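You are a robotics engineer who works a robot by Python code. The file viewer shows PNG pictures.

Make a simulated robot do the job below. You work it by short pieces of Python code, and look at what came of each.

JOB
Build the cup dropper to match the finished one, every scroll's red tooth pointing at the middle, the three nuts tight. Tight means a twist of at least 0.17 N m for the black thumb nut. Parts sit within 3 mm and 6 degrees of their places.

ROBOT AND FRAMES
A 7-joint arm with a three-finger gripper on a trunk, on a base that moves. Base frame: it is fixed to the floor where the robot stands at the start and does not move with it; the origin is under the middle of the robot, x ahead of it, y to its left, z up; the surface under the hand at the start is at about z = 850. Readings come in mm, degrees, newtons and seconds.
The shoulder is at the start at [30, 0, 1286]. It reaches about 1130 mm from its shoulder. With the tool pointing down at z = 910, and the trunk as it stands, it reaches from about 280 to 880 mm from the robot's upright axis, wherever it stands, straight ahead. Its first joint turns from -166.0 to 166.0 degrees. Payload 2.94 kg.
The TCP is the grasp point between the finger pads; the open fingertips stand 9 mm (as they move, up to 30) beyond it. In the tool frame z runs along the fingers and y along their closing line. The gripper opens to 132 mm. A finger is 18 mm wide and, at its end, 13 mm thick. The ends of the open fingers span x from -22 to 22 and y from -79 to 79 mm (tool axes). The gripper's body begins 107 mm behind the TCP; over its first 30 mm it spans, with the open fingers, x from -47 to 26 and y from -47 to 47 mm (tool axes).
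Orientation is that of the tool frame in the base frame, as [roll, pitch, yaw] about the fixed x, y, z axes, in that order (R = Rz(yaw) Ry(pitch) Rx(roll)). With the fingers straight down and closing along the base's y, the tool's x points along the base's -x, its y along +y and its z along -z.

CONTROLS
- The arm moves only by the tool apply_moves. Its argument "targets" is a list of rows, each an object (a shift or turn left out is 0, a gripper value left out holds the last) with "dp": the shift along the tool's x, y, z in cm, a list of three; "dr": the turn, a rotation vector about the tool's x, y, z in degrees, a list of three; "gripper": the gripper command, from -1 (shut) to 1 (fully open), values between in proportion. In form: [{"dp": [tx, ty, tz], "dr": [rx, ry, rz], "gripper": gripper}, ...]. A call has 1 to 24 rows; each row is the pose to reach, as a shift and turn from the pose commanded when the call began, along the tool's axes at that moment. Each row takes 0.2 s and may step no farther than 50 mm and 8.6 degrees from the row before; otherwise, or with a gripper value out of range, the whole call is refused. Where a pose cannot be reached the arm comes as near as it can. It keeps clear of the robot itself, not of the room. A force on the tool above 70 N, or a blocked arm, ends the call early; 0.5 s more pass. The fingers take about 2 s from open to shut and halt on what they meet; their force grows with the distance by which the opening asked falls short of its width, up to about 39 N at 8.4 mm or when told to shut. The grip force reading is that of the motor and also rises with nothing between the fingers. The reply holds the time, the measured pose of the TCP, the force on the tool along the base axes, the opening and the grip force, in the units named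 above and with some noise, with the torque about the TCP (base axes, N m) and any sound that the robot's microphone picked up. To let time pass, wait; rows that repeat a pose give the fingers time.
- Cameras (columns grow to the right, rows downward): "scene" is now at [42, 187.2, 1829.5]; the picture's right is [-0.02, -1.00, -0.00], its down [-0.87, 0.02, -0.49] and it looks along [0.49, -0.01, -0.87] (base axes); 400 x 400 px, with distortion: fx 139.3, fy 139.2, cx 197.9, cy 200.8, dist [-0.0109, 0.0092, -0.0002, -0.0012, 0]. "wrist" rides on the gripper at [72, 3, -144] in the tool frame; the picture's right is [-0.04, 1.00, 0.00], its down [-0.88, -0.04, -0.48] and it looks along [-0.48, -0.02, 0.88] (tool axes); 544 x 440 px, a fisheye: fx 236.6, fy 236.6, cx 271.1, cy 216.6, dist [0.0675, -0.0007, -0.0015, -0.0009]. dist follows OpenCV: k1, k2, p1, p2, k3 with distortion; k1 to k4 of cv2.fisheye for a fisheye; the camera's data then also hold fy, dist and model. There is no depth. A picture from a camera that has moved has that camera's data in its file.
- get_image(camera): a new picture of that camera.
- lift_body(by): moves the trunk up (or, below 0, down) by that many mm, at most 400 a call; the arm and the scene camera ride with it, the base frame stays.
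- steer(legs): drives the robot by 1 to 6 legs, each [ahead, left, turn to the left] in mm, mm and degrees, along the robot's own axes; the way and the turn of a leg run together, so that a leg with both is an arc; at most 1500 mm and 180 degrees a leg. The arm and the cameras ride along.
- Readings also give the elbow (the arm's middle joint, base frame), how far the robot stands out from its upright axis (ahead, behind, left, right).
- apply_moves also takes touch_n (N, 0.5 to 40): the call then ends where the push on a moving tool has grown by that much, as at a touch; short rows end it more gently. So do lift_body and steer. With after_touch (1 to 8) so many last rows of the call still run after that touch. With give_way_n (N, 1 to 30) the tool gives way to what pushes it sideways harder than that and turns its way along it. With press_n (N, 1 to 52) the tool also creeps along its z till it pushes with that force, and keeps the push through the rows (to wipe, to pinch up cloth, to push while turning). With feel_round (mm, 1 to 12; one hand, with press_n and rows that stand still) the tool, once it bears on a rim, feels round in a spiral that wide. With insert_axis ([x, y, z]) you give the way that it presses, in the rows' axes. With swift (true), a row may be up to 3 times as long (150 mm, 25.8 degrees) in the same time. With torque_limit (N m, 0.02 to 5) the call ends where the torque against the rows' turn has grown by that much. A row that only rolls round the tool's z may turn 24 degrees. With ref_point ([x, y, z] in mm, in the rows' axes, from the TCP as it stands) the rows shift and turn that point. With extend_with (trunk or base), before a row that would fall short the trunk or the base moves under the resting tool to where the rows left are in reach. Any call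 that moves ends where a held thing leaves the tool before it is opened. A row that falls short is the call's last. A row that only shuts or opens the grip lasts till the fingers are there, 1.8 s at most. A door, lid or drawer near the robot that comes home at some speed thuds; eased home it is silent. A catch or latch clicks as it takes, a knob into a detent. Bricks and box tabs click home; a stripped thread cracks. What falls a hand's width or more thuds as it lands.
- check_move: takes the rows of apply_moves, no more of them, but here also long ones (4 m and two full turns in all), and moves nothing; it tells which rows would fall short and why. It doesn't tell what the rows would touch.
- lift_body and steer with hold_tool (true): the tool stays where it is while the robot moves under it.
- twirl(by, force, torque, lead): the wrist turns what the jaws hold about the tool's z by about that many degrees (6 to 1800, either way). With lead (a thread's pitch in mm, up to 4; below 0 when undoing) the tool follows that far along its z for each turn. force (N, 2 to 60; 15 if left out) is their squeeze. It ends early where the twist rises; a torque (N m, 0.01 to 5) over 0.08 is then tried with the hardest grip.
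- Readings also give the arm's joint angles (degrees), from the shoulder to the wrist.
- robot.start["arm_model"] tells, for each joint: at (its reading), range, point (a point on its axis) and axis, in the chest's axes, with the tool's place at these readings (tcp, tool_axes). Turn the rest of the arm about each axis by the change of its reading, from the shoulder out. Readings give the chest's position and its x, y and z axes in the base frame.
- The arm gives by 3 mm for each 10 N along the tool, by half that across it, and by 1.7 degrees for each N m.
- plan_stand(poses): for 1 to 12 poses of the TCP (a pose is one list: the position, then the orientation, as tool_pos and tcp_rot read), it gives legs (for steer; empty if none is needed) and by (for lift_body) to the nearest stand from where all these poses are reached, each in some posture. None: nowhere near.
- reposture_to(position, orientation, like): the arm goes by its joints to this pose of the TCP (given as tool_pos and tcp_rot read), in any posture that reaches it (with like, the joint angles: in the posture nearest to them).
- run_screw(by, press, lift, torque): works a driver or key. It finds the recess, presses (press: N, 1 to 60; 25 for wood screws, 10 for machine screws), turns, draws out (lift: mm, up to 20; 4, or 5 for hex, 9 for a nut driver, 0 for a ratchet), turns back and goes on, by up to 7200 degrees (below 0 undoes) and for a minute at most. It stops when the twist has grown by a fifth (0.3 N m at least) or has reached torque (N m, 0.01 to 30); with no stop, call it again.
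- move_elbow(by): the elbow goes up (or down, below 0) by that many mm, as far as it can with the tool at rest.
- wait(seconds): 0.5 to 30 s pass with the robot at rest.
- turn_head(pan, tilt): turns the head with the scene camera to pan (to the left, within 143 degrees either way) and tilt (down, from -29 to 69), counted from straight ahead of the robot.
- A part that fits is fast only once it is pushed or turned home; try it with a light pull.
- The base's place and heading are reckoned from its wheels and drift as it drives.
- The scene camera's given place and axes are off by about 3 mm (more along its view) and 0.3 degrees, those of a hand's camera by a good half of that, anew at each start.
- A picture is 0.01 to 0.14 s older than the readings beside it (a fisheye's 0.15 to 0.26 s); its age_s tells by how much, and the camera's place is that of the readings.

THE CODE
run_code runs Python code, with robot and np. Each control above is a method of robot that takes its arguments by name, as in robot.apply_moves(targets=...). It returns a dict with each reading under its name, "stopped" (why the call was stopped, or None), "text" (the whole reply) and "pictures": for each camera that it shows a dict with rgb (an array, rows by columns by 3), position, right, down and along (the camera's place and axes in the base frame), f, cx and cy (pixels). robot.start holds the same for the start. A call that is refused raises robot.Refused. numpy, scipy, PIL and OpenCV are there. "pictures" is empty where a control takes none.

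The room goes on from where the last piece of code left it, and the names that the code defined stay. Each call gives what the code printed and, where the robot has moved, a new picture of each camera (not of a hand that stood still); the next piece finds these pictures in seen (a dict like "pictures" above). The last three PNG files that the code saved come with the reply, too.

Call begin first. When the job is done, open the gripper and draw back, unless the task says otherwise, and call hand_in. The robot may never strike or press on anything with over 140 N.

Request:
begin()

```text
The code runs in /workdir/runs/start0.
t: 0.0
tool_pos: [419.9, -268.4, 1152.8]
tcp_rot: [-180.0, -0.1, -180.0]
wrist_force: [-0.2, 0.7, -0.4]
ft_torque: [0.0, 0.0, 0.0]
finger_gap: 131.9
grasp_force: 0.0
joint angles: [34.7, -2.0, 33.0, 102.8, 0.1, 46.0, -34.8]
elbow: [145.7, -81.1, 1681.2]
trunk travel left (down, up): [-350.0, 190.0]
robot x, y, heading: [1.7, 2.4, -0.1]
stands out: [486.0, 270.0, 270.0, 357.0]
chest position: [3.8, -0.9, 1285.7]
chest axes: [[1.0, 0.0, -0.0031], [0.0, 1.0, 0.0008], [0.0031, -0.0008, 1.0]]
head pan, tilt: [-1.1, 60.3]
at 0 s; pictures: scene, wrist
```

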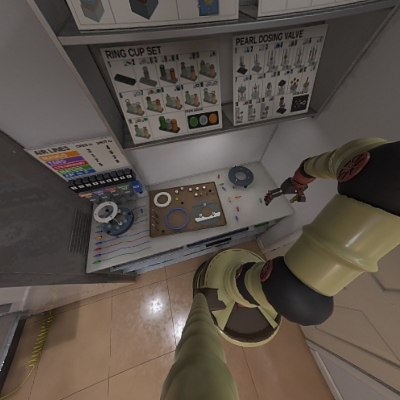

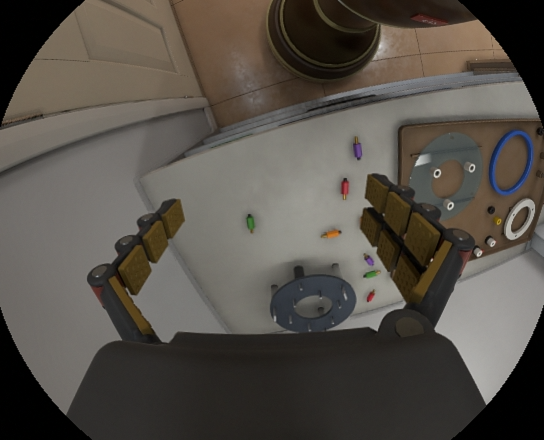

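```python
import cv2, numpy as np, os
from PIL import Image
print(os.getcwd())
for k,v in robot.start.items():
    if k!='pictures' and k!='text': print(k,v)
for k,v in robot.start['pictures'].items():
    print(k,{a:b for a,b in v.items() if a!='rgb'})
def save(img,name,s=1,box=None):
    if box is not None:
        x0,y0,x1,y1=box; img=img[y0:y1,x0:x1]
    if s!=1: img=cv2.resize(img,None,fx=s,fy=s,interpolation=cv2.INTER_CUBIC)
    Image.fromarray(img).save(name)
P=robot.start['pictures']
save(P['scene']['rgb'],'a.png',4,(10,0,330,290))
save(P['wrist']['rgb'],'b.png',2)
```

```text
/workdir/runs/start0
stopped None
t 0.0
tool_pos [419.9, -268.4, 1152.8]
tcp_rot [-180.0, -0.1, -180.0]
wrist_force [-0.2, 0.7, -0.4]
ft_torque [0.0, 0.0, 0.0]
finger_gap 131.9
grasp_force 0.0
joint angles [34.7, -2.0, 33.0, 102.8, 0.1, 46.0, -34.8]
elbow [145.7, -81.1, 1681.2]
trunk travel left (down, up) [-350.0, 190.0]
robot x, y, heading [1.7, 2.4, -0.1]
stands out [486.0, 270.0, 270.0, 357.0]
chest position [3.8, -0.9, 1285.7]
chest axes [[1.0, 0.0, -0.0031], [0.0, 1.0, 0.0008], [0.0031, -0.0008, 1.0]]
head pan, tilt [-1.1, 60.3]
arm_model {'at': [34.71, -1.98, 33.04, 102.84, 0.09, 45.99, -34.78], 'range': [[-164.0, 164.0], [-84.0, 118.0], [-26.0, 95.0], [2.0, 147.0], [-164.0, 164.0], [-115.0, 115.0], [-172.0, 172.0]], 'point': [[26.6, 0.9, -176.8], [26.0, 1.0, 1.2], [19.0, 5.6, 224.6], [142.6, -80.2, 395.1], [244.7, -150.9, 333.8], [411.5, -266.2, 139.8], [411.9, -266.3, 69.8]], 'axis': [[0.0031, -0.0008, -1.0], [0.5695, 0.822, 0.0011], [0.5695, 0.822, 0.0011], [0.5695, 0.822, 0.0011], [0.5944, -0.4109, -0.6913], [0.5704, 0.8214, 0.0022], [0.0052, -0.0009, -1.0]], 'slides': [False, False, False, False, False, False, False], 'tcp': [412.9, -266.5, -128.2], 'tool_axes': [[-1.0, -0.0001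, -0.0052], [-0.0001, 1.0, -0.0009], [0.0052, -0.0009, -1.0]]}
scene {'position': array([  42. ,  187.2, 1829.5]), 'right': array([-1.880e-02, -9.998e-01, -8.000e-04]), 'down': array([-0.8698,  0.0167, -0.4932]), 'along': array([ 0.4931, -0.0086, -0.8699]), 'f': 139.3, 'cx': 197.9, 'cy': 200.8, 'fy': 139.2, 'dist': array([-0.0109,  0.0092, -0.0002, -0.0012,  0.    ]), 'model': 'radial', 'age_s': 0.05}
wrist {'position': array([ 348.2, -266.4, 1296.5]), 'right': array([4.390e-02, 9.991e-01, 9.000e-04]), 'down': array([ 0.8799, -0.039 ,  0.4735]), 'along': array([ 0.4731, -0.02  , -0.8808]), 'f': 236.6, 'cx': 271.1, 'cy': 216.6, 'fy': 236.6, 'dist': array([ 0.0675, -0.0007, -0.0015, -0.0009]), 'model': 'fisheye', 'age_s': 0.206}
at 0 s; pictures: a.png, b.png
```

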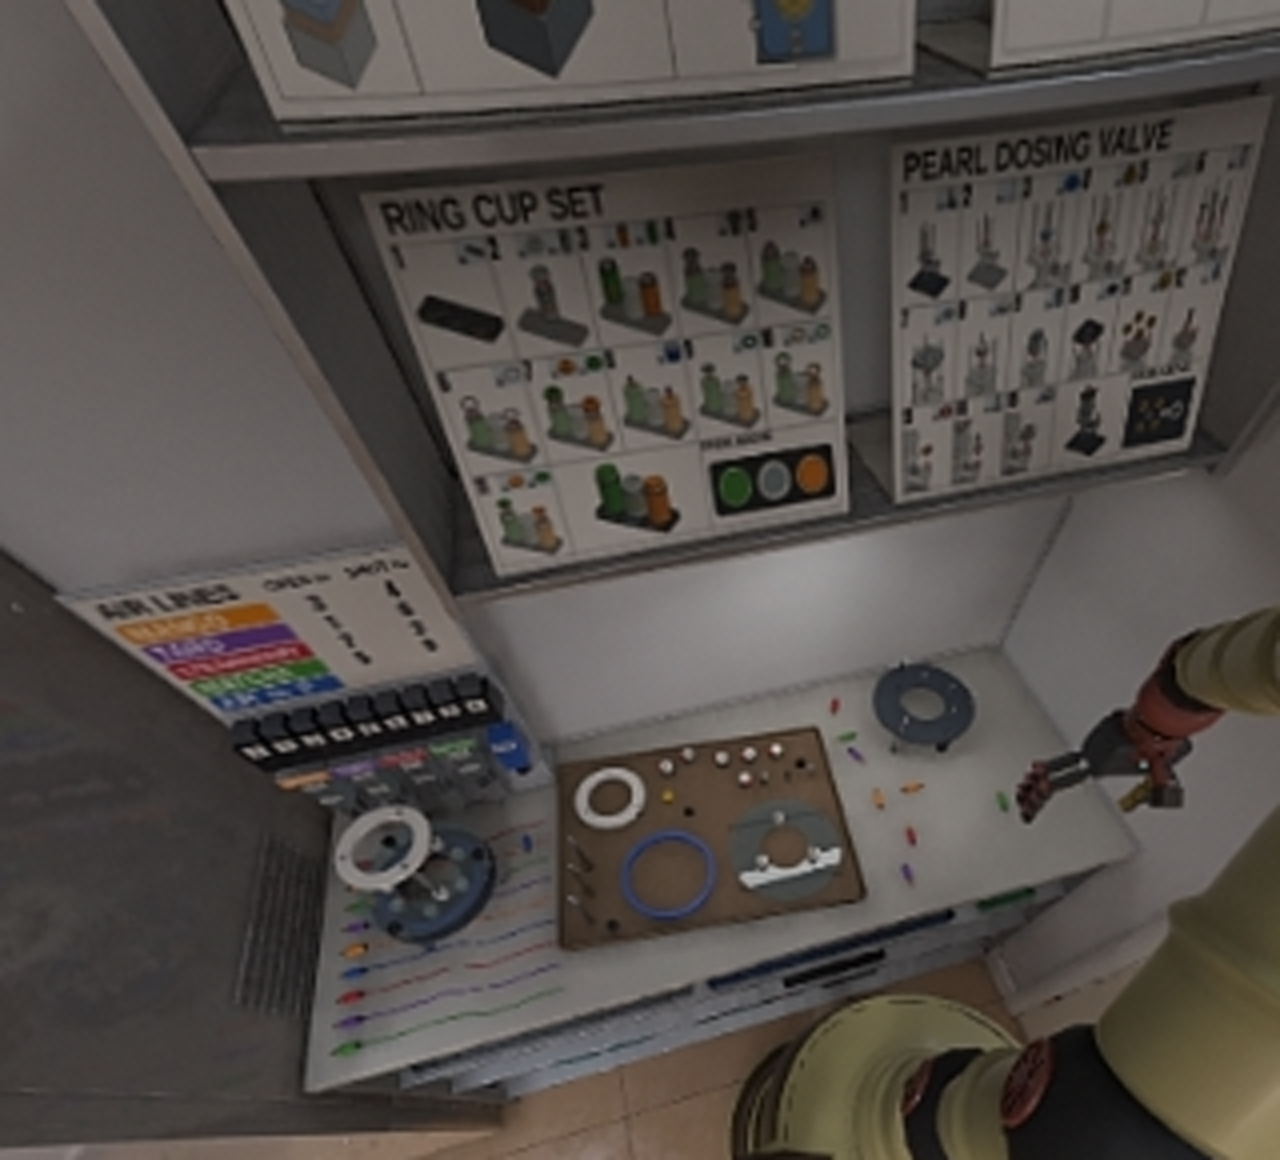

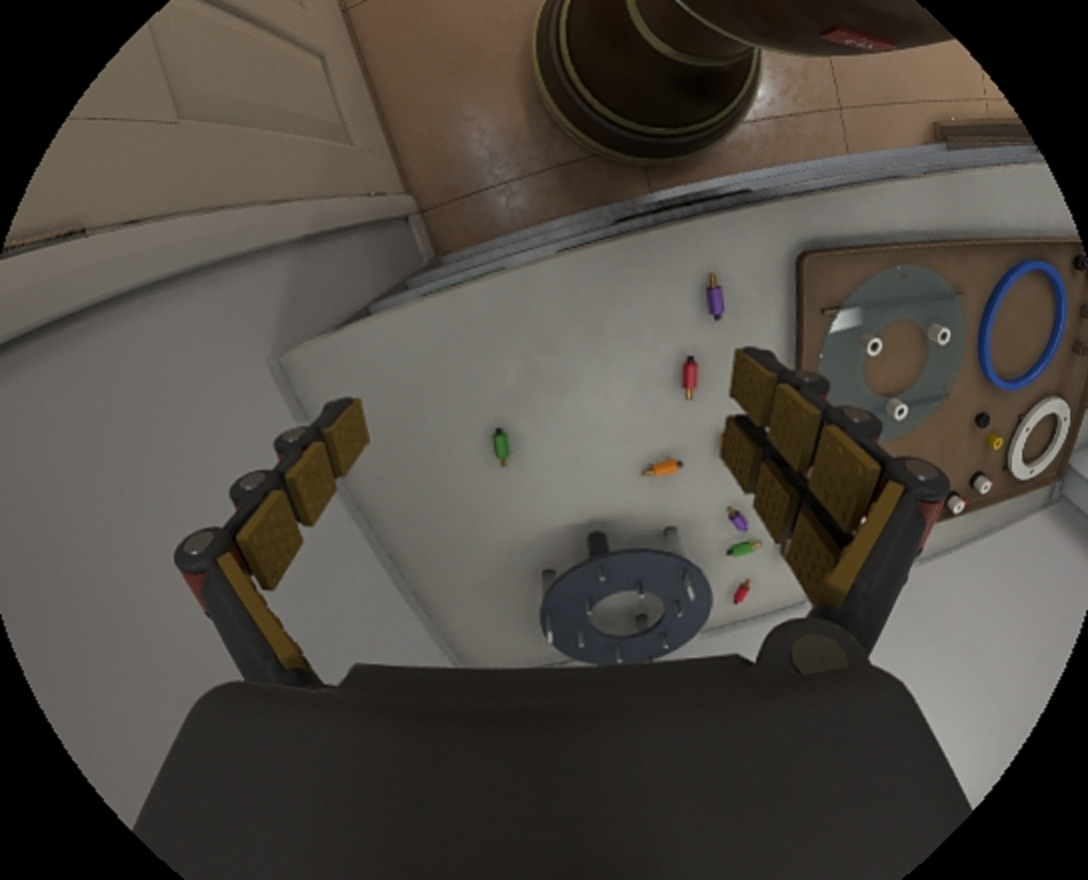

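```python
r=robot.turn_head(pan=0,tilt=5)
print(r['text'])
r=robot.get_image(camera='scene')
save(r['pictures']['scene']['rgb'],'a.png',3)
```

```text
t: 1.6
tool_pos: [420.2, -268.4, 1153.1]
tcp_rot: [179.9, -0.1, -180.0]
wrist_force: [0.7, 0.3, -0.4]
ft_torque: [0.01, -0.01, -0.01]
finger_gap: 131.9
grasp_force: 0.2
joint angles: [34.7, -1.9, 33.0, 102.8, 0.1, 46.1, -34.8]
elbow: [145.7, -81.1, 1681.2]
trunk travel left (down, up): [-350.0, 190.0]
robot x, y, heading: [1.7, 2.4, -0.1]
stands out: [487.0, 270.0, 270.0, 357.0]
chest position: [3.8, -1.0, 1285.7]
chest axes: [[1.0, 0.0, -0.0031], [0.0, 1.0, 0.0008], [0.0031, -0.0008, 1.0]]
head pan, tilt: [0.0, 5.0]
at 2 s; pictures: scene, wrist, a.png
```

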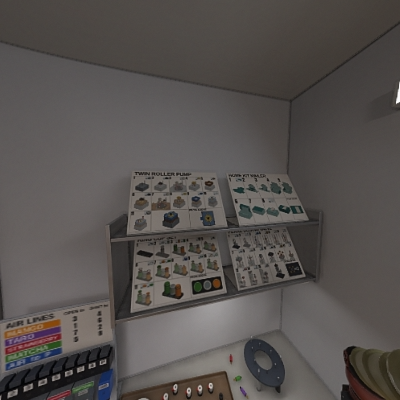

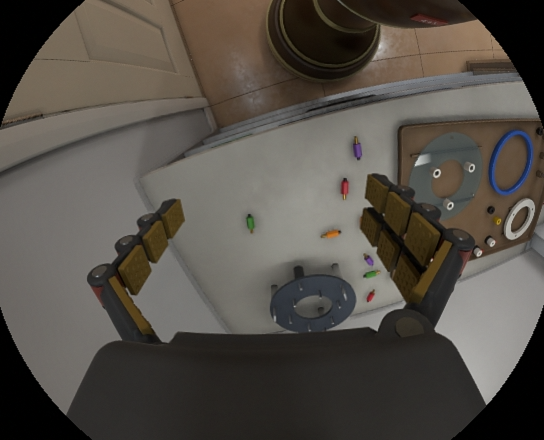

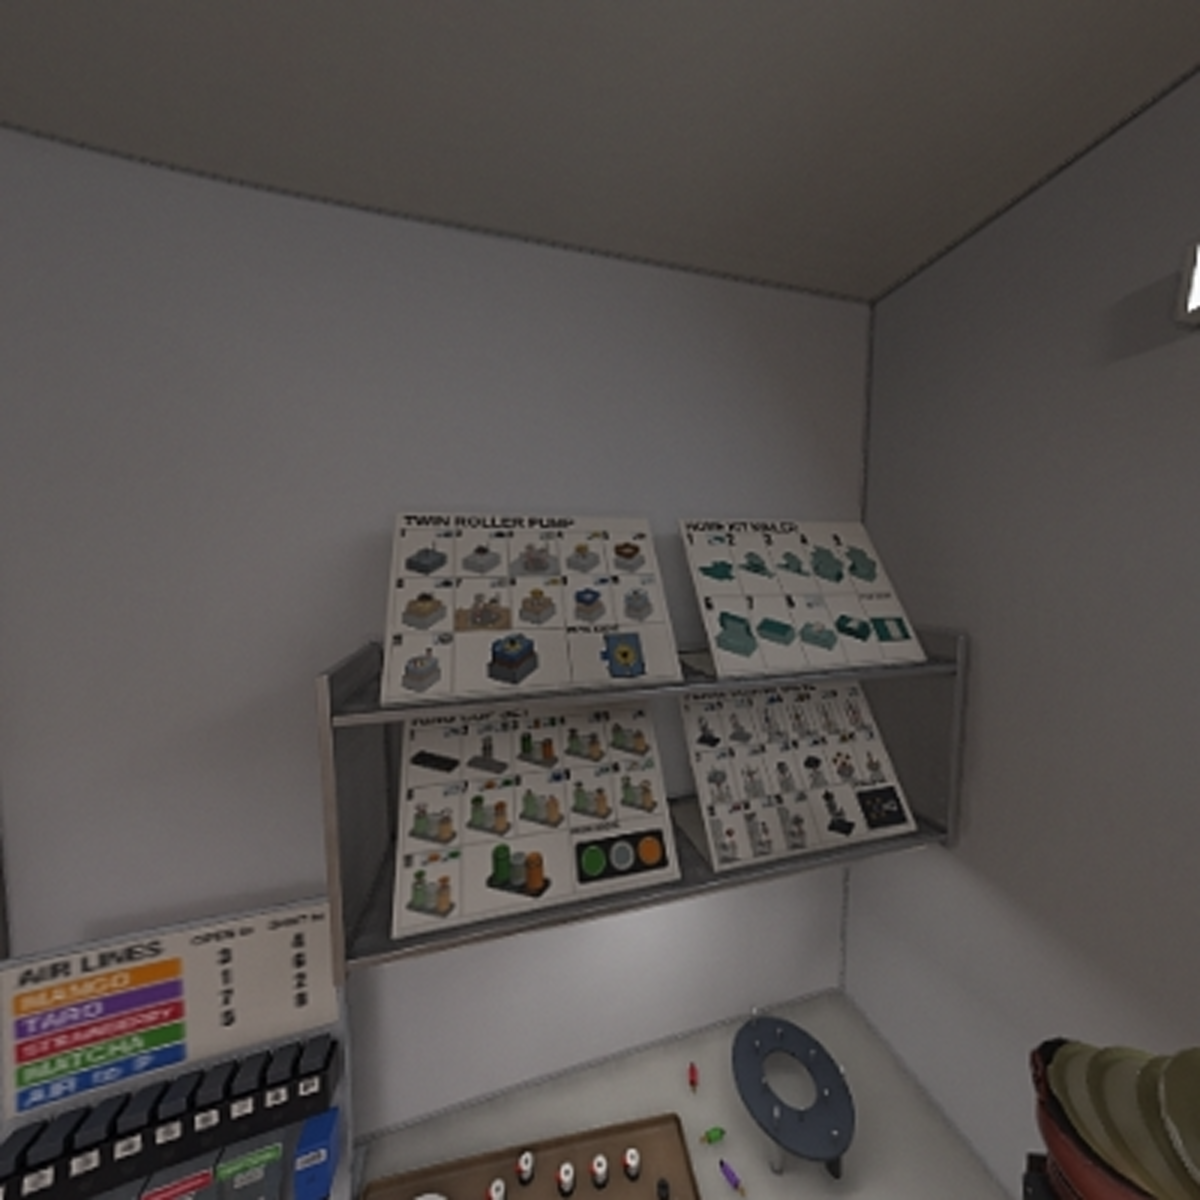

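```python
from scipy.spatial.transform import Rotation as Rot
np.set_printoptions(precision=2,suppress=True,linewidth=160)
def camR(c): 
    M=np.array([c['right'],c['down'],c['along']]).T
    U,S,Vt=np.linalg.svd(M); return U@Vt
def rays(c,uv):
    uv=np.asarray(uv,float).reshape(-1,2)
    x=(uv[:,0]-c['cx'])/c['f']; y=(uv[:,1]-c['cy'])/c['fy']
    if c['model']=='fisheye':
        td=np.hypot(x,y); k=c['dist']; t=td.copy()
        for _ in range(12):
            f=t*(1+k[0]*t**2+k[1]*t**4+k[2]*t**6+k[3]*t**8)-td
            t-=f/(1+3*k[0]*t**2+5*k[1]*t**4+7*k[2]*t**6+9*k[3]*t**8)
        s=np.sin(t)/np.maximum(td,1e-9)
        d=np.stack([x*s,y*s,np.cos(t)],1)
    else:
        K=np.array([[c['f'],0,c['cx']],[0,c['fy'],c['cy']],[0,0,1]])
        p=cv2.undistortPoints(uv.reshape(-1,1,2),K,c['dist']).reshape(-1,2)
        d=np.c_[p,np.ones(len(p))]; d/=np.linalg.norm(d,axis=1)[:,None]
    return d@camR(c).T
def proj(c,X):
    X=np.asarray(X,float).reshape(-1,3); p=(X-c['position'])@camR(c)
    if c['model']=='fisheye':
        r=np.hypot(p[:,0],p[:,1]); t=np.arctan2(r,p[:,2]); k=c['dist']
        td=t*(1+k[0]*t**2+k[1]*t**4+k[2]*t**6+k[3]*t**8); s=td/np.maximum(r,1e-9)
        return np.c_[c['cx']+c['f']*p[:,0]*s,c['cy']+c['fy']*p[:,1]*s]
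    x=p[:,0]/p[:,2]; y=p[:,1]/p[:,2]; k=c['dist']; r2=x*x+y*y
    rad=1+k[0]*r2+k[1]*r2**2+k[4]*r2**3
    xd=x*rad+2*k[2]*x*y+k[3]*(r2+2*x*x); yd=y*rad+k[2]*(r2+2*y*y)+2*k[3]*x*y
    return np.c_[c['cx']+c['f']*xd,c['cy']+c['fy']*yd]
def onz(c,uv,z):
    d=rays(c,uv); t=(z-c['position'][2])/d[:,2]; return c['position']+d*t[:,None]
def tri(obs):
    A=np.zeros((3,3)); b=np.zeros(3)
    for c,uv in obs:
        d=rays(c,uv)[0]; M=np.eye(3)-np.outer(d,d); A+=M; b+=M@c['position']
    X=np.linalg.solve(A,b)
    return X,[float(np.round(np.linalg.norm(proj(c,X)[0]-np.array(uv)),2)) for c,uv in obs]
S0=P['scene']; W0=P['wrist']
def s4(x,y): return ((x+.5)/4-.5+10,(y+.5)/4-.5)
for n,p in dict(cFL=(305,1088),cFR=(1138,853),cBR=(1000,650),cB=(545,748),tFL=(560,950),tFR=(865,900),tBR=(820,728),tBL=(557,765),lid=(787,848),ring=(668,875),wring=(610,797)).items():
    print(n,onz(S0,s4(*p),850)[0])
print('base',tri([(S0,s4(922,703)),(W0,(313,306))]))
print('fin',onz(S0,s4(432,880),900))
print('green',tri([(S0,s4(1003,801)),(W0,(251,223))]))
print('red',tri([(S0,s4(911,835)),(W0,(345,188))]))
r=robot.turn_head(pan=0,tilt=45)
r=robot.get_image(camera='scene'); S1=r['pictures']['scene']
r=robot.lift_body(by=180)
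print(r['text'])
r=robot.get_image(camera='scene'); S2=r['pictures']['scene']
save(S1['rgb'],'a.png',3);save(S2['rgb'],'b.png',3)
```

```text
cFL [ 99.04 889.51 850.  ]
cFR [ 475.36 -565.23  850.  ]
cBR [1013.91 -425.05  850.  ]
cB [745.74 621.27 850.  ]
tFL [309.21 523.08 850.  ]
tFR [391.14 -25.04 850.  ]
tBR [787.85  27.16 850.  ]
tBL [701.35 588.72 850.  ]
lid [499.55 113.72 850.  ]
ring [447.79 340.83 850.  ]
wring [620.85 468.58 850.  ]
base (array([ 801.61, -183.52,  915.77]), [0.22, 0.74])
fin [[425.29 753.27 900.  ]]
green (array([ 583.88, -317.56,  876.63]), [0.32, 1.23])
red (array([ 518.62, -126.31,  864.95]), [0.37, 1.41])
t: 6.0
tool_pos: [420.2, -268.6, 1332.0]
tcp_rot: [179.9, -0.1, -180.0]
wrist_force: [0.1, -0.6, -0.5]
ft_torque: [0.04, 0.01, -0.01]
finger_gap: 131.9
grasp_force: 0.0
joint angles: [34.7, -1.7, 32.4, 103.2, 0.1, 46.0, -34.8]
elbow: [150.0, -81.5, 1860.3]
trunk travel left (down, up): [-530.0, 10.0]
robot x, y, heading: [1.7, 2.4, -0.1]
stands out: [487.0, 270.0, 270.0, 357.0]
chest position: [4.6, -1.1, 1463.0]
chest axes: [[1.0, 0.0, -0.0033], [0.0, 1.0, 0.0009], [0.0033, -0.0009, 1.0]]
head pan, tilt: [0.0, 45.1]
at 6 s; pictures: scene, wrist, a.png, b.png
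```

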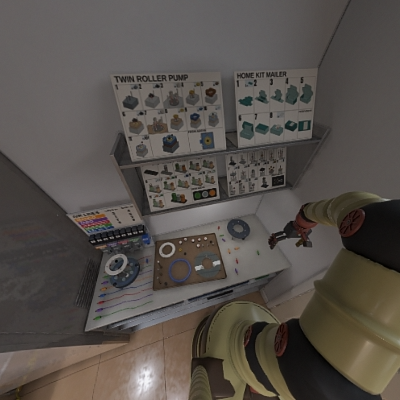

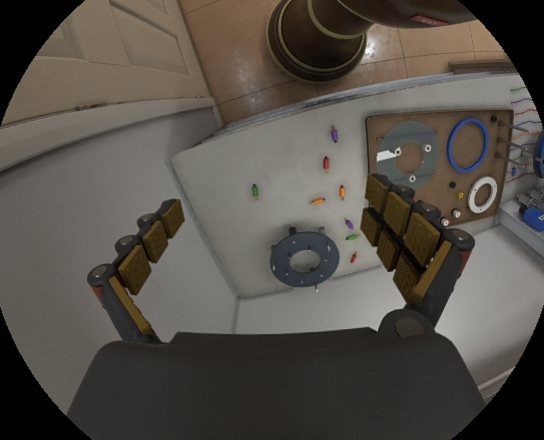

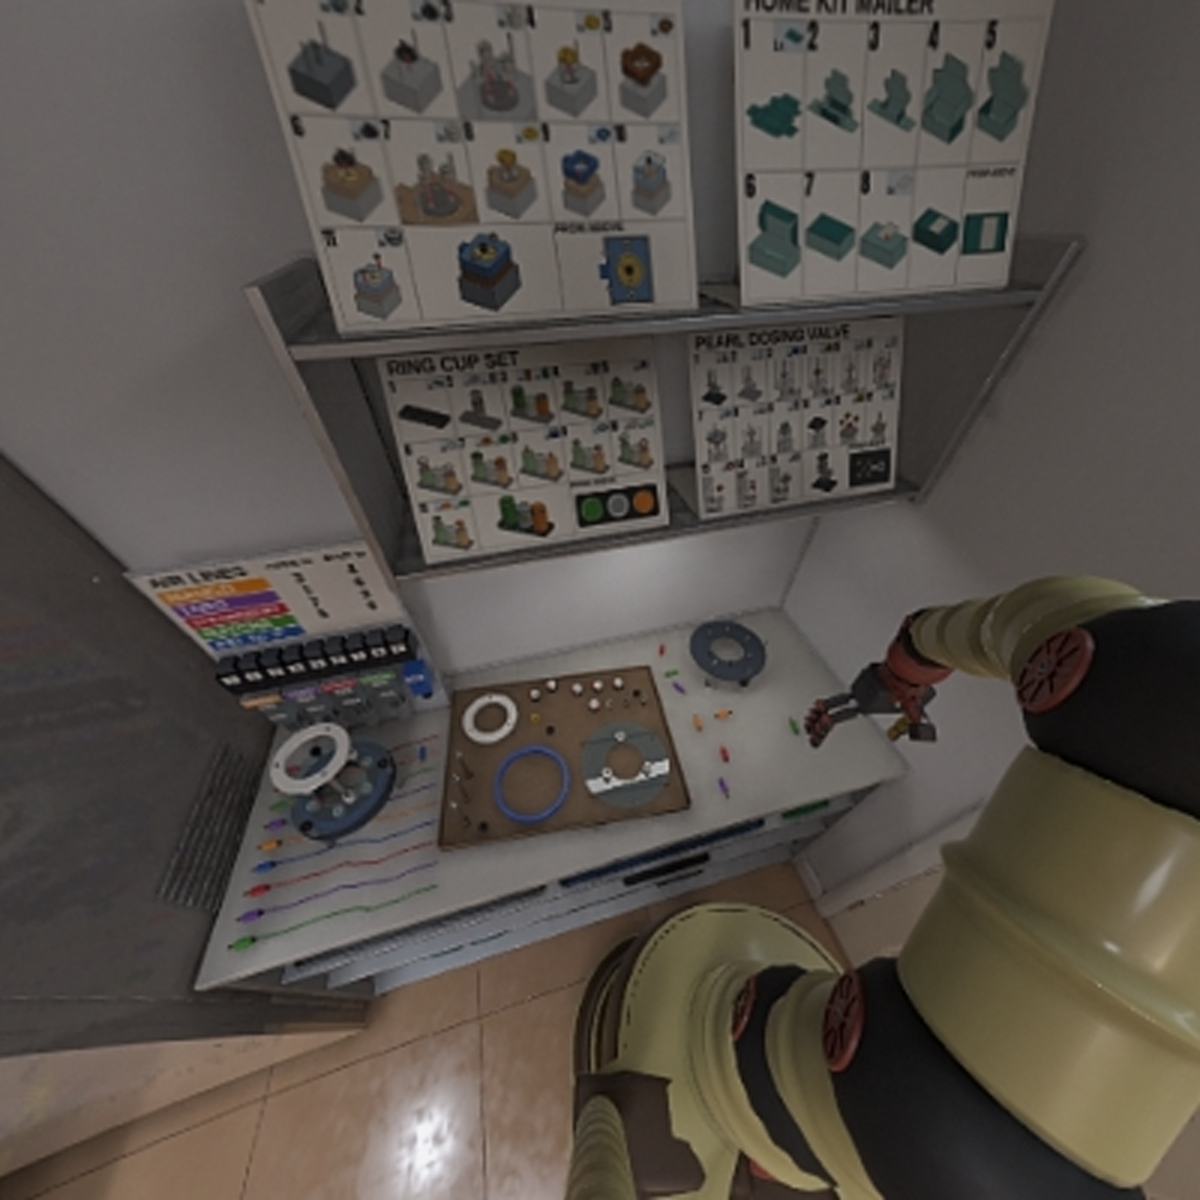

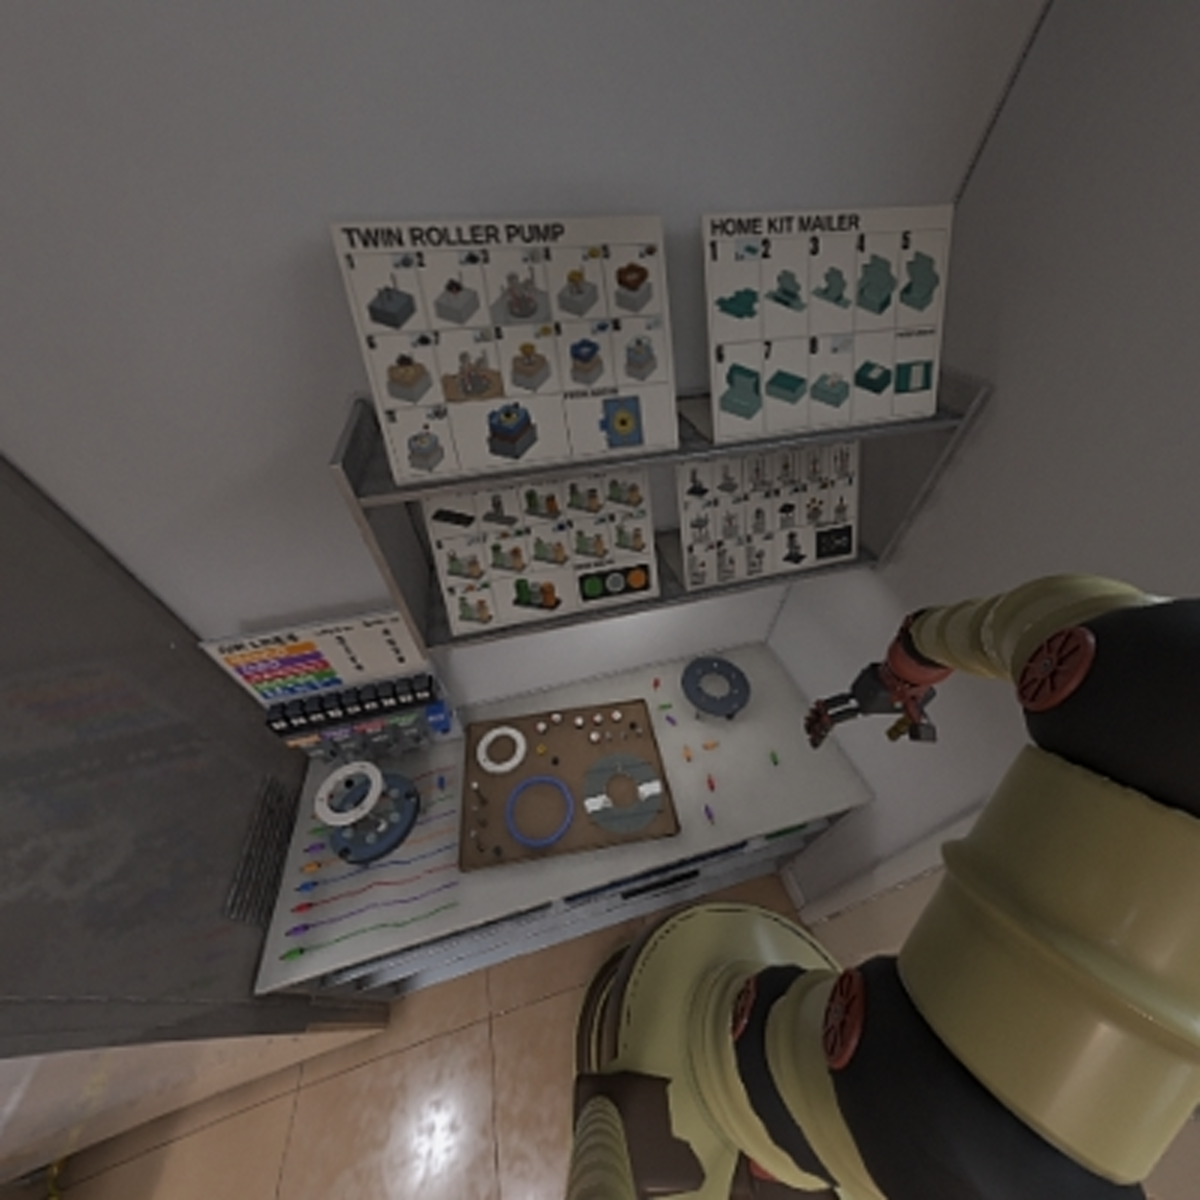

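```python
def s3(x,y): return ((x+.5)/3-.5,(y+.5)/3-.5)
for n,(a,b) in dict(lowL=((398,577),(428,646)),lowR=((918,502),(878,568)),upL=((290,352),(360,500)),upR=((1045,293),(963,420)),topL=((250,288),(335,462)),airTL=((126,575),(201,642)),wring=((311,759),(349,794)),finb=((343,785),(374,817)),cFL=((197,988),(256,992)),cFR=((907,772),(873,800)),cBR=((781,607),(768,641))).items():
    print(n,tri([(S1,s3(*a)),(S2,s3(*b))]))
r=robot.lift_body(by=-180); print(r['text'])
```

```text
lowL (array([ 571.25,  513.04, 1392.13]), [0.09, 0.08])
lowR (array([ 816.71, -485.76, 1382.23]), [0.2, 0.18])
upL (array([ 558.1 ,  509.86, 1722.91]), [0.5, 0.38])
upR (array([ 804.28, -462.25, 1733.28]), [0.28, 0.21])
topL (array([ 561.34,  521.66, 1776.27]), [0.53, 0.38])
airTL (array([ 584.78,  970.  , 1385.81]), [0.48, 0.39])
wring (array([ 414.35,  743.09, 1056.65]), [0.02, 0.02])
finb (array([388.96, 700.94, 988.85]), [0.45, 0.39])
cFL (array([ 98.33, 888.9 , 843.47]), [0.1, 0.08])
cFR (array([ 476.63, -570.59,  842.51]), [0.19, 0.17])
cBR (array([1056.27, -454.73,  821.82]), [0.39, 0.36])
t: 8.7
tool_pos: [420.9, -268.4, 1153.0]
tcp_rot: [179.9, -0.1, -180.0]
wrist_force: [-0.6, -0.1, 0.3]
ft_torque: [0.01, 0.03, 0.03]
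finger_gap: 131.9
grasp_force: 0.1
joint angles: [34.7, -2.0, 33.3, 102.6, 0.1, 46.0, -34.8]
elbow: [145.8, -80.1, 1680.1]
trunk travel left (down, up): [-350.0, 190.0]
robot x, y, heading: [1.7, 2.4, -0.1]
stands out: [487.0, 270.0, 270.0, 357.0]
chest position: [4.4, 0.1, 1287.3]
chest axes: [[1.0, 0.0, -0.003], [0.0, 1.0, 0.0008], [0.003, -0.0008, 1.0]]
head pan, tilt: [0.0, 45.1]
at 9 s; pictures: scene, wrist
```

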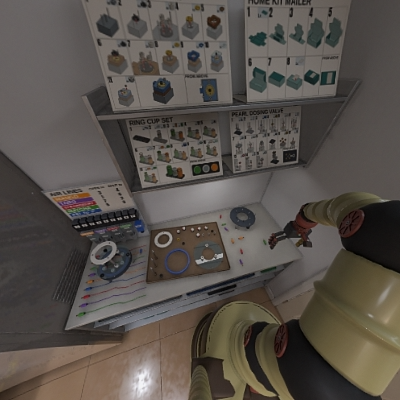

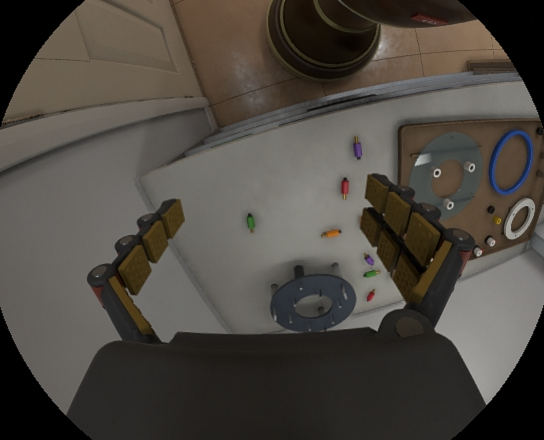

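```python
A0=np.radians(14.5); UU=np.array([np.cos(A0),np.sin(A0),0]); VV=np.array([-np.sin(A0),np.cos(A0),0]); ZZ=np.array([0,0,1.])
def uv(p): p=np.asarray(p,float); return np.array([p@UU,p@VV,p[2]])
def xy(u,v,z): return u*UU+v*VV+z*ZZ
ST={'r':r}
def upd(r):
    if 'tool_pos' in r: ST['r']=r
    return r
def pos(): return np.array(ST['r']['tool_pos'],float)
def rot(): return Rot.from_euler('xyz',ST['r']['tcp_rot'],degrees=True).as_matrix()
RD=np.diag([-1.,1,-1])
def Rz(a): return Rot.from_euler('z',a,degrees=True).as_matrix()
def Ry(a): return Rot.from_euler('y',a,degrees=True).as_matrix()
def Rx(a): return Rot.from_euler('x',a,degrees=True).as_matrix()
def down(yaw=0,pitch=0,roll=0):
    # pitch>0: fingers lean back toward the camera side (camera looks more downward)
    return Rz(yaw)@Ry(pitch)@Rx(roll)@RD
def brief(r=None):
    r=r or ST['r']
    s=' '.join(f"{k}={r.get(k)}" for k in ['tool_pos','tcp_rot','wrist_force','ft_torque','finger_gap','grasp_force','joint angles'])
    if r.get('stopped'): s+=' STOPPED:'+str(r['stopped'])
    print(s)
def mkrows(p,R,step=40,astep=7.5,n=None,p0=None,R0=None):
    p0=pos() if p0 is None else p0; R0=rot() if R0 is None else R0
    dp=R0.T@(np.asarray(p,float)-p0); dr=Rot.from_matrix(R0.T@R).as_rotvec(degrees=True)
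    if n is None: n=max(1,int(np.ceil(np.linalg.norm(dp)/step)),int(np.ceil(np.linalg.norm(dr)/astep)))
    return [{'dp':list(dp*(i+1)/n/10),'dr':list(dr*(i+1)/n)} for i in range(n)]
def extra(r):
    keys=('t:','tool_pos','tcp_rot','wrist_force','ft_torque','finger_gap','grasp_force','joint angles','elbow','trunk travel','robot x','stands out','chest','head pan','at ')
    return ' | '.join(l for l in r['text'].split('\n') if l.strip() and not l.startswith(keys))
def go(p=None,R=None,step=40,astep=7.5,fix=1,tol=0.6,**kw):
    p=pos() if p is None else np.asarray(p,float); R=rot() if R is None else R
    for it in range(fix+1):
        while True:
            rows=mkrows(p,R,step,astep); last=len(rows)<=24
            r=upd(robot.apply_moves(targets=rows[:24],**kw))
            e=extra(r)
            if e: print('  >',e)
            if r['stopped']: return r
            if last: break
        if np.linalg.norm(pos()-p)<tol and np.linalg.norm(Rot.from_matrix(rot().T@R).as_rotvec(degrees=True))<0.35: break
    return r
def chk(p,R):
    rows=mkrows(p,R,step=100,astep=20)
    r=robot.check_move(targets=rows[:24]); print(r['text']); return r
def shot(cam='wrist'):
    r=upd(robot.get_image(camera=cam)); c=dict(r['pictures'][cam]); c['tp']=pos(); c['tR']=rot(); c['gap']=ST['r']['finger_gap']; return c
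r=robot.get_image(camera='wrist'); print(r.keys()); print(r['text'])
chk([430,100,1130],down(14.5))
```

```text
dict_keys(['stopped', 'text', 'taken', 'pictures'])
taken
every row is in reach
at 9 s; pictures: scene, wrist
```

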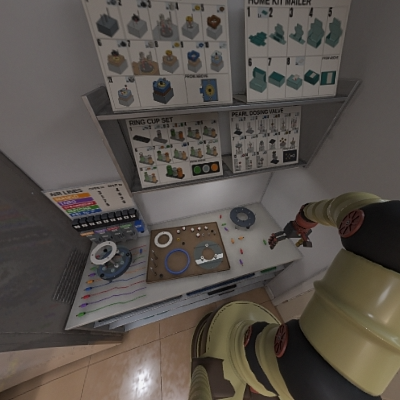

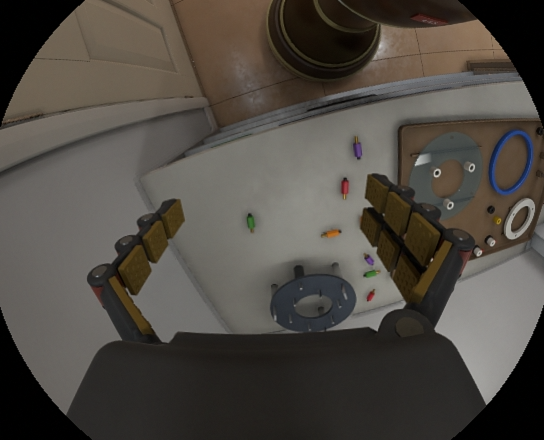

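```python
go(xy(480,0,1130),down(14.5)); brief()
go(xy(520,0,1000),down(14.5)); brief()
T1=shot(); save(T1['rgb'],'a.png',2)
print(T1['position'])
```

```text
> joints allow a turn about the tool's z of: [170.0, -170.0]
  > joints allow a turn about the tool's z of: [170.0, -170.0]
tool_pos=[463.4, 119.3, 1132.1] tcp_rot=[179.8, 0.1, -165.2] wrist_force=[-0.4, -0.8, -0.2] ft_torque=[0.01, -0.03, -0.02] finger_gap=131.9 grasp_force=0.1 joint angles=[-15.2, -4.0, 35.1, 106.5, 0.4, 42.1, 0.1]
  > joints allow a turn about the tool's z of: [170.0, -170.0]
  > joints allow a turn about the tool's z of: [170.0, -170.0]
tool_pos=[503.2, 129.9, 1000.6] tcp_rot=[180.0, -0.1, -165.2] wrist_force=[0.1, 0.1, -0.6] ft_torque=[-0.01, 0.03, 0.0] finger_gap=131.9 grasp_force=0.0 joint angles=[-15.3, 11.1, 41.3, 97.9, 0.0, 29.5, 0.5]
[ 433.5  114.5 1143.5]
at 16 s; pictures: scene, wrist, a.png
```

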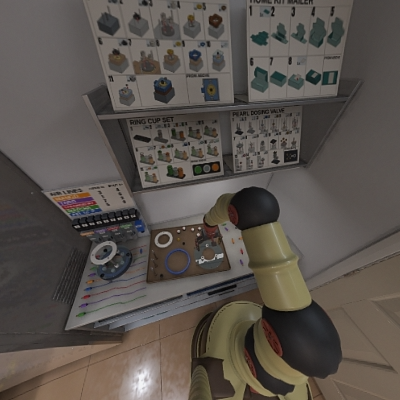

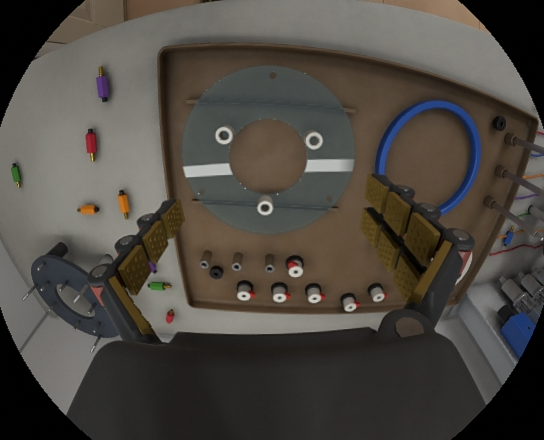

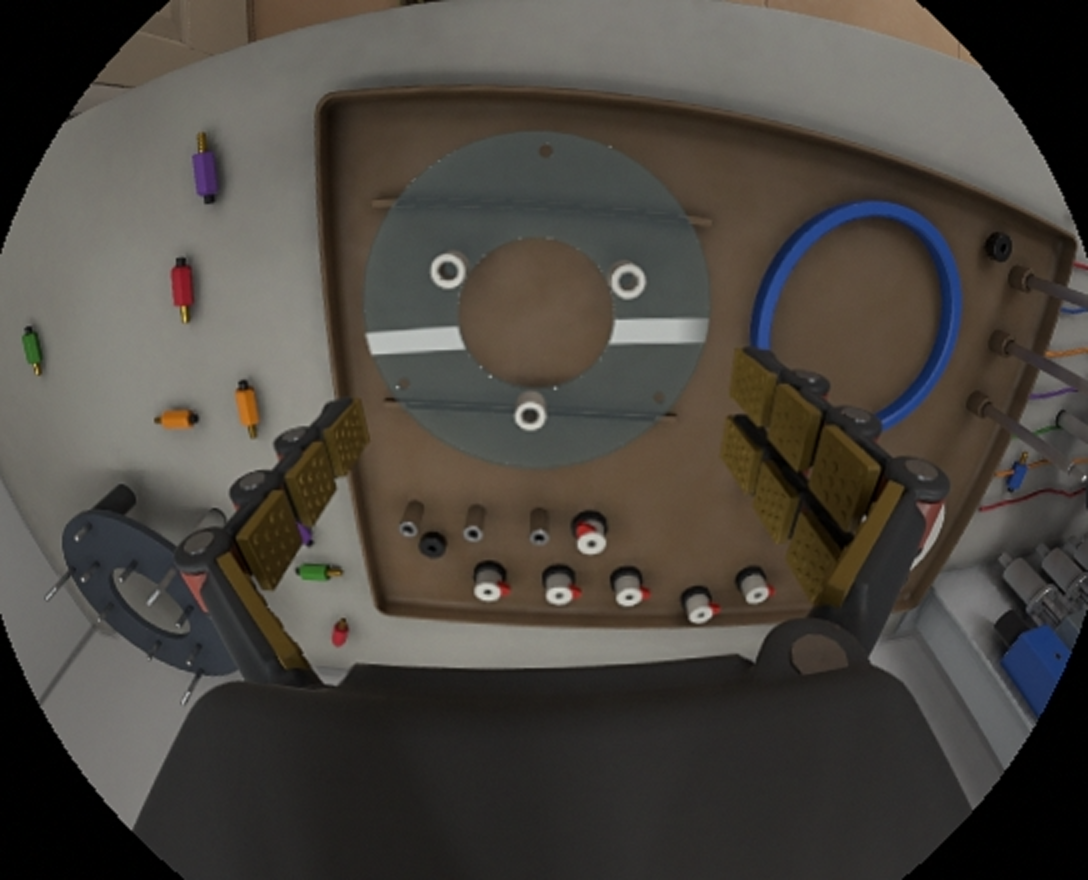

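```python
def extra(r):
    keys=('t:','tool_pos','tcp_rot','wrist_force','ft_torque','finger_gap','grasp_force','joint angles','elbow','trunk travel','robot x','stands out','chest','head pan','at ','joints allow')
    return ' | '.join(l for l in r['text'].split('\n') if l.strip() and not l.startswith(keys))
_shot=shot
def shot(cam='wrist',w=0.5):
    if w: upd(robot.wait(seconds=w))
    return _shot(cam)
go(xy(560,100,1060),down(14.5)); 
go(xy(580,240,1040),down(14.5)); brief()
T2=shot(); save(T2['rgb'],'a.png',2)
go(xy(540,300,1130),down(14.5)); brief()
chk(xy(540,560,1130),down(14.5))
chk(xy(540,560,1130),down(45))
```

```text
tool_pos=[500.7, 377.2, 1039.7] tcp_rot=[-180.0, -0.1, -165.3] wrist_force=[-0.7, -0.9, -1.3] ft_torque=[0.01, -0.01, -0.01] finger_gap=131.9 grasp_force=0.1 joint angles=[-38.7, 21.5, 33.5, 82.8, 0.1, 42.0, 23.9]
tool_pos=[449.0, 425.9, 1129.8] tcp_rot=[179.9, 0.0, -165.6] wrist_force=[-0.4, 0.0, -0.5] ft_torque=[-0.04, -0.03, -0.02] finger_gap=131.9 grasp_force=0.0 joint angles=[-45.4, 15.0, 29.9, 84.7, 0.2, 50.1, 30.9]
every row is in reach
every row is in reach
at 23 s; pictures: scene, wrist, a.png
```

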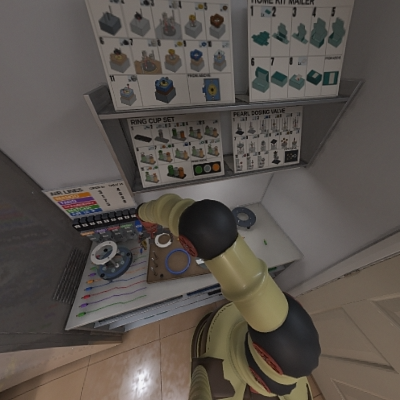

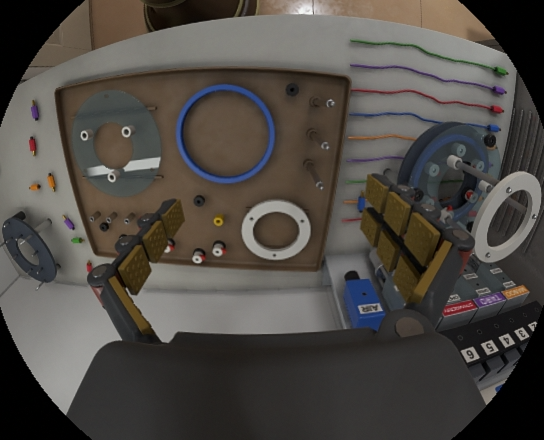

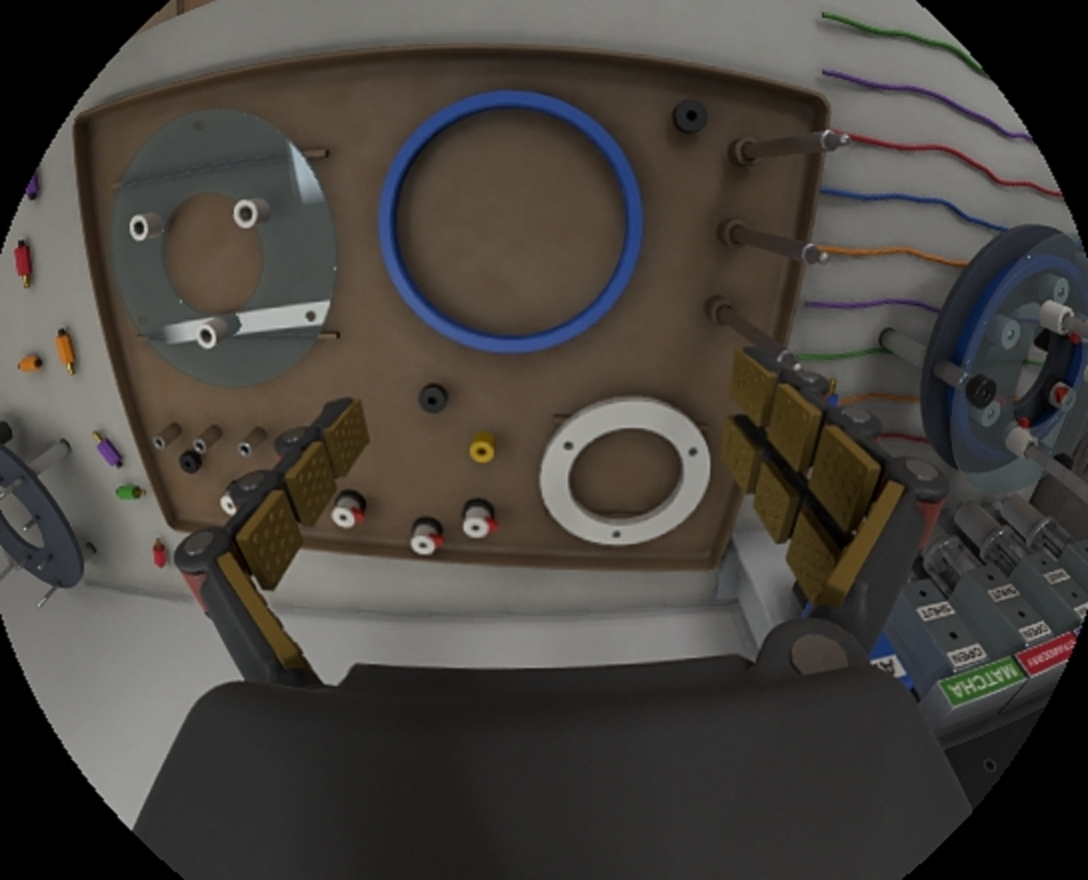

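```python
T3=shot()
X,e=tri([(T3,(508,217)),(S1,s3(311,759)),(S2,s3(349,794))]); print(X,uv(X),e)
go(xy(540,470,1150),down(14.5)); brief()
F1=shot(); save(F1['rgb'],'a.png',2)
```

```text
[ 412.78  735.78 1071.41] [ 583.85  609.   1071.41] [6.38, 0.85, 0.61]
tool_pos=[404.0, 588.4, 1150.0] tcp_rot=[179.9, 0.0, -165.6] wrist_force=[-0.1, -0.2, -0.1] ft_torque=[0.01, -0.03, 0.0] finger_gap=131.9 grasp_force=0.0 joint angles=[-57.5, 28.8, 22.7, 67.8, 0.1, 60.3, 43.0]
at 27 s; pictures: scene, wrist, a.png
```

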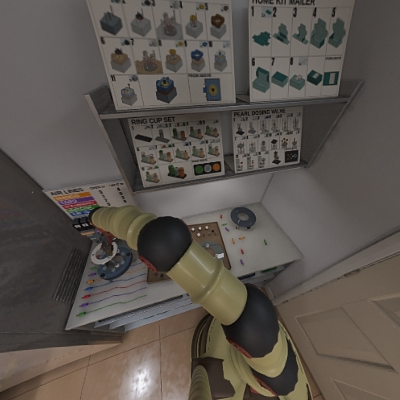

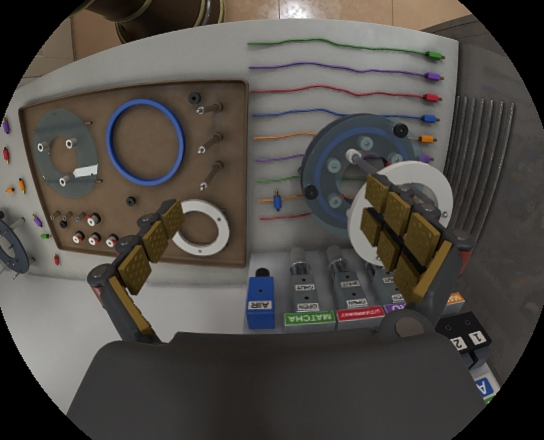

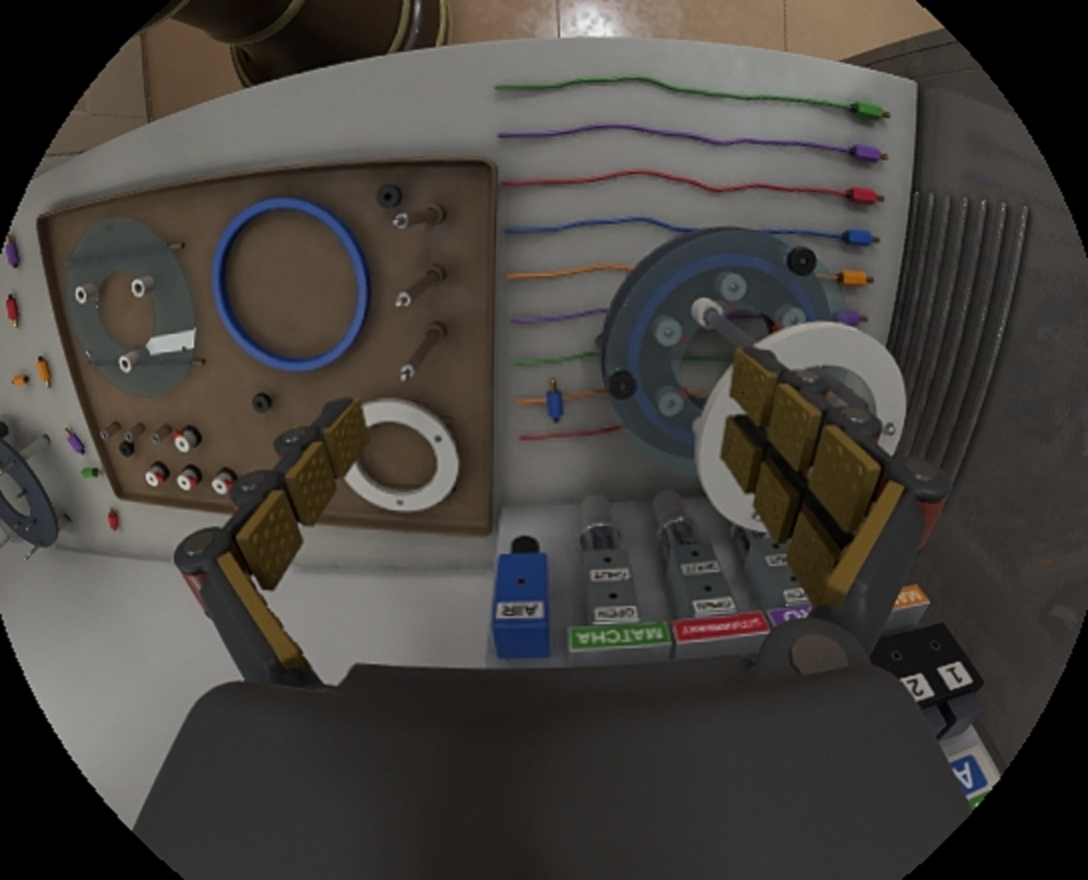

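```python
chk(xy(600,610,1140),down(14.5))
go(xy(600,610,1140),down(14.5)); brief()
F2=shot(); save(F2['rgb'],'a.png',4,(140,40,420,320))
```

```text
every row is in reach
tool_pos=[426.4, 740.0, 1142.4] tcp_rot=[179.8, 0.3, -165.4] wrist_force=[-0.7, 0.3, -0.7] ft_torque=[0.03, -0.01, 0.0] finger_gap=131.9 grasp_force=0.1 joint angles=[-61.8, 58.9, 7.1, 34.1, -0.1, 79.0, 47.2]
at 30 s; pictures: scene, wrist, a.png
```

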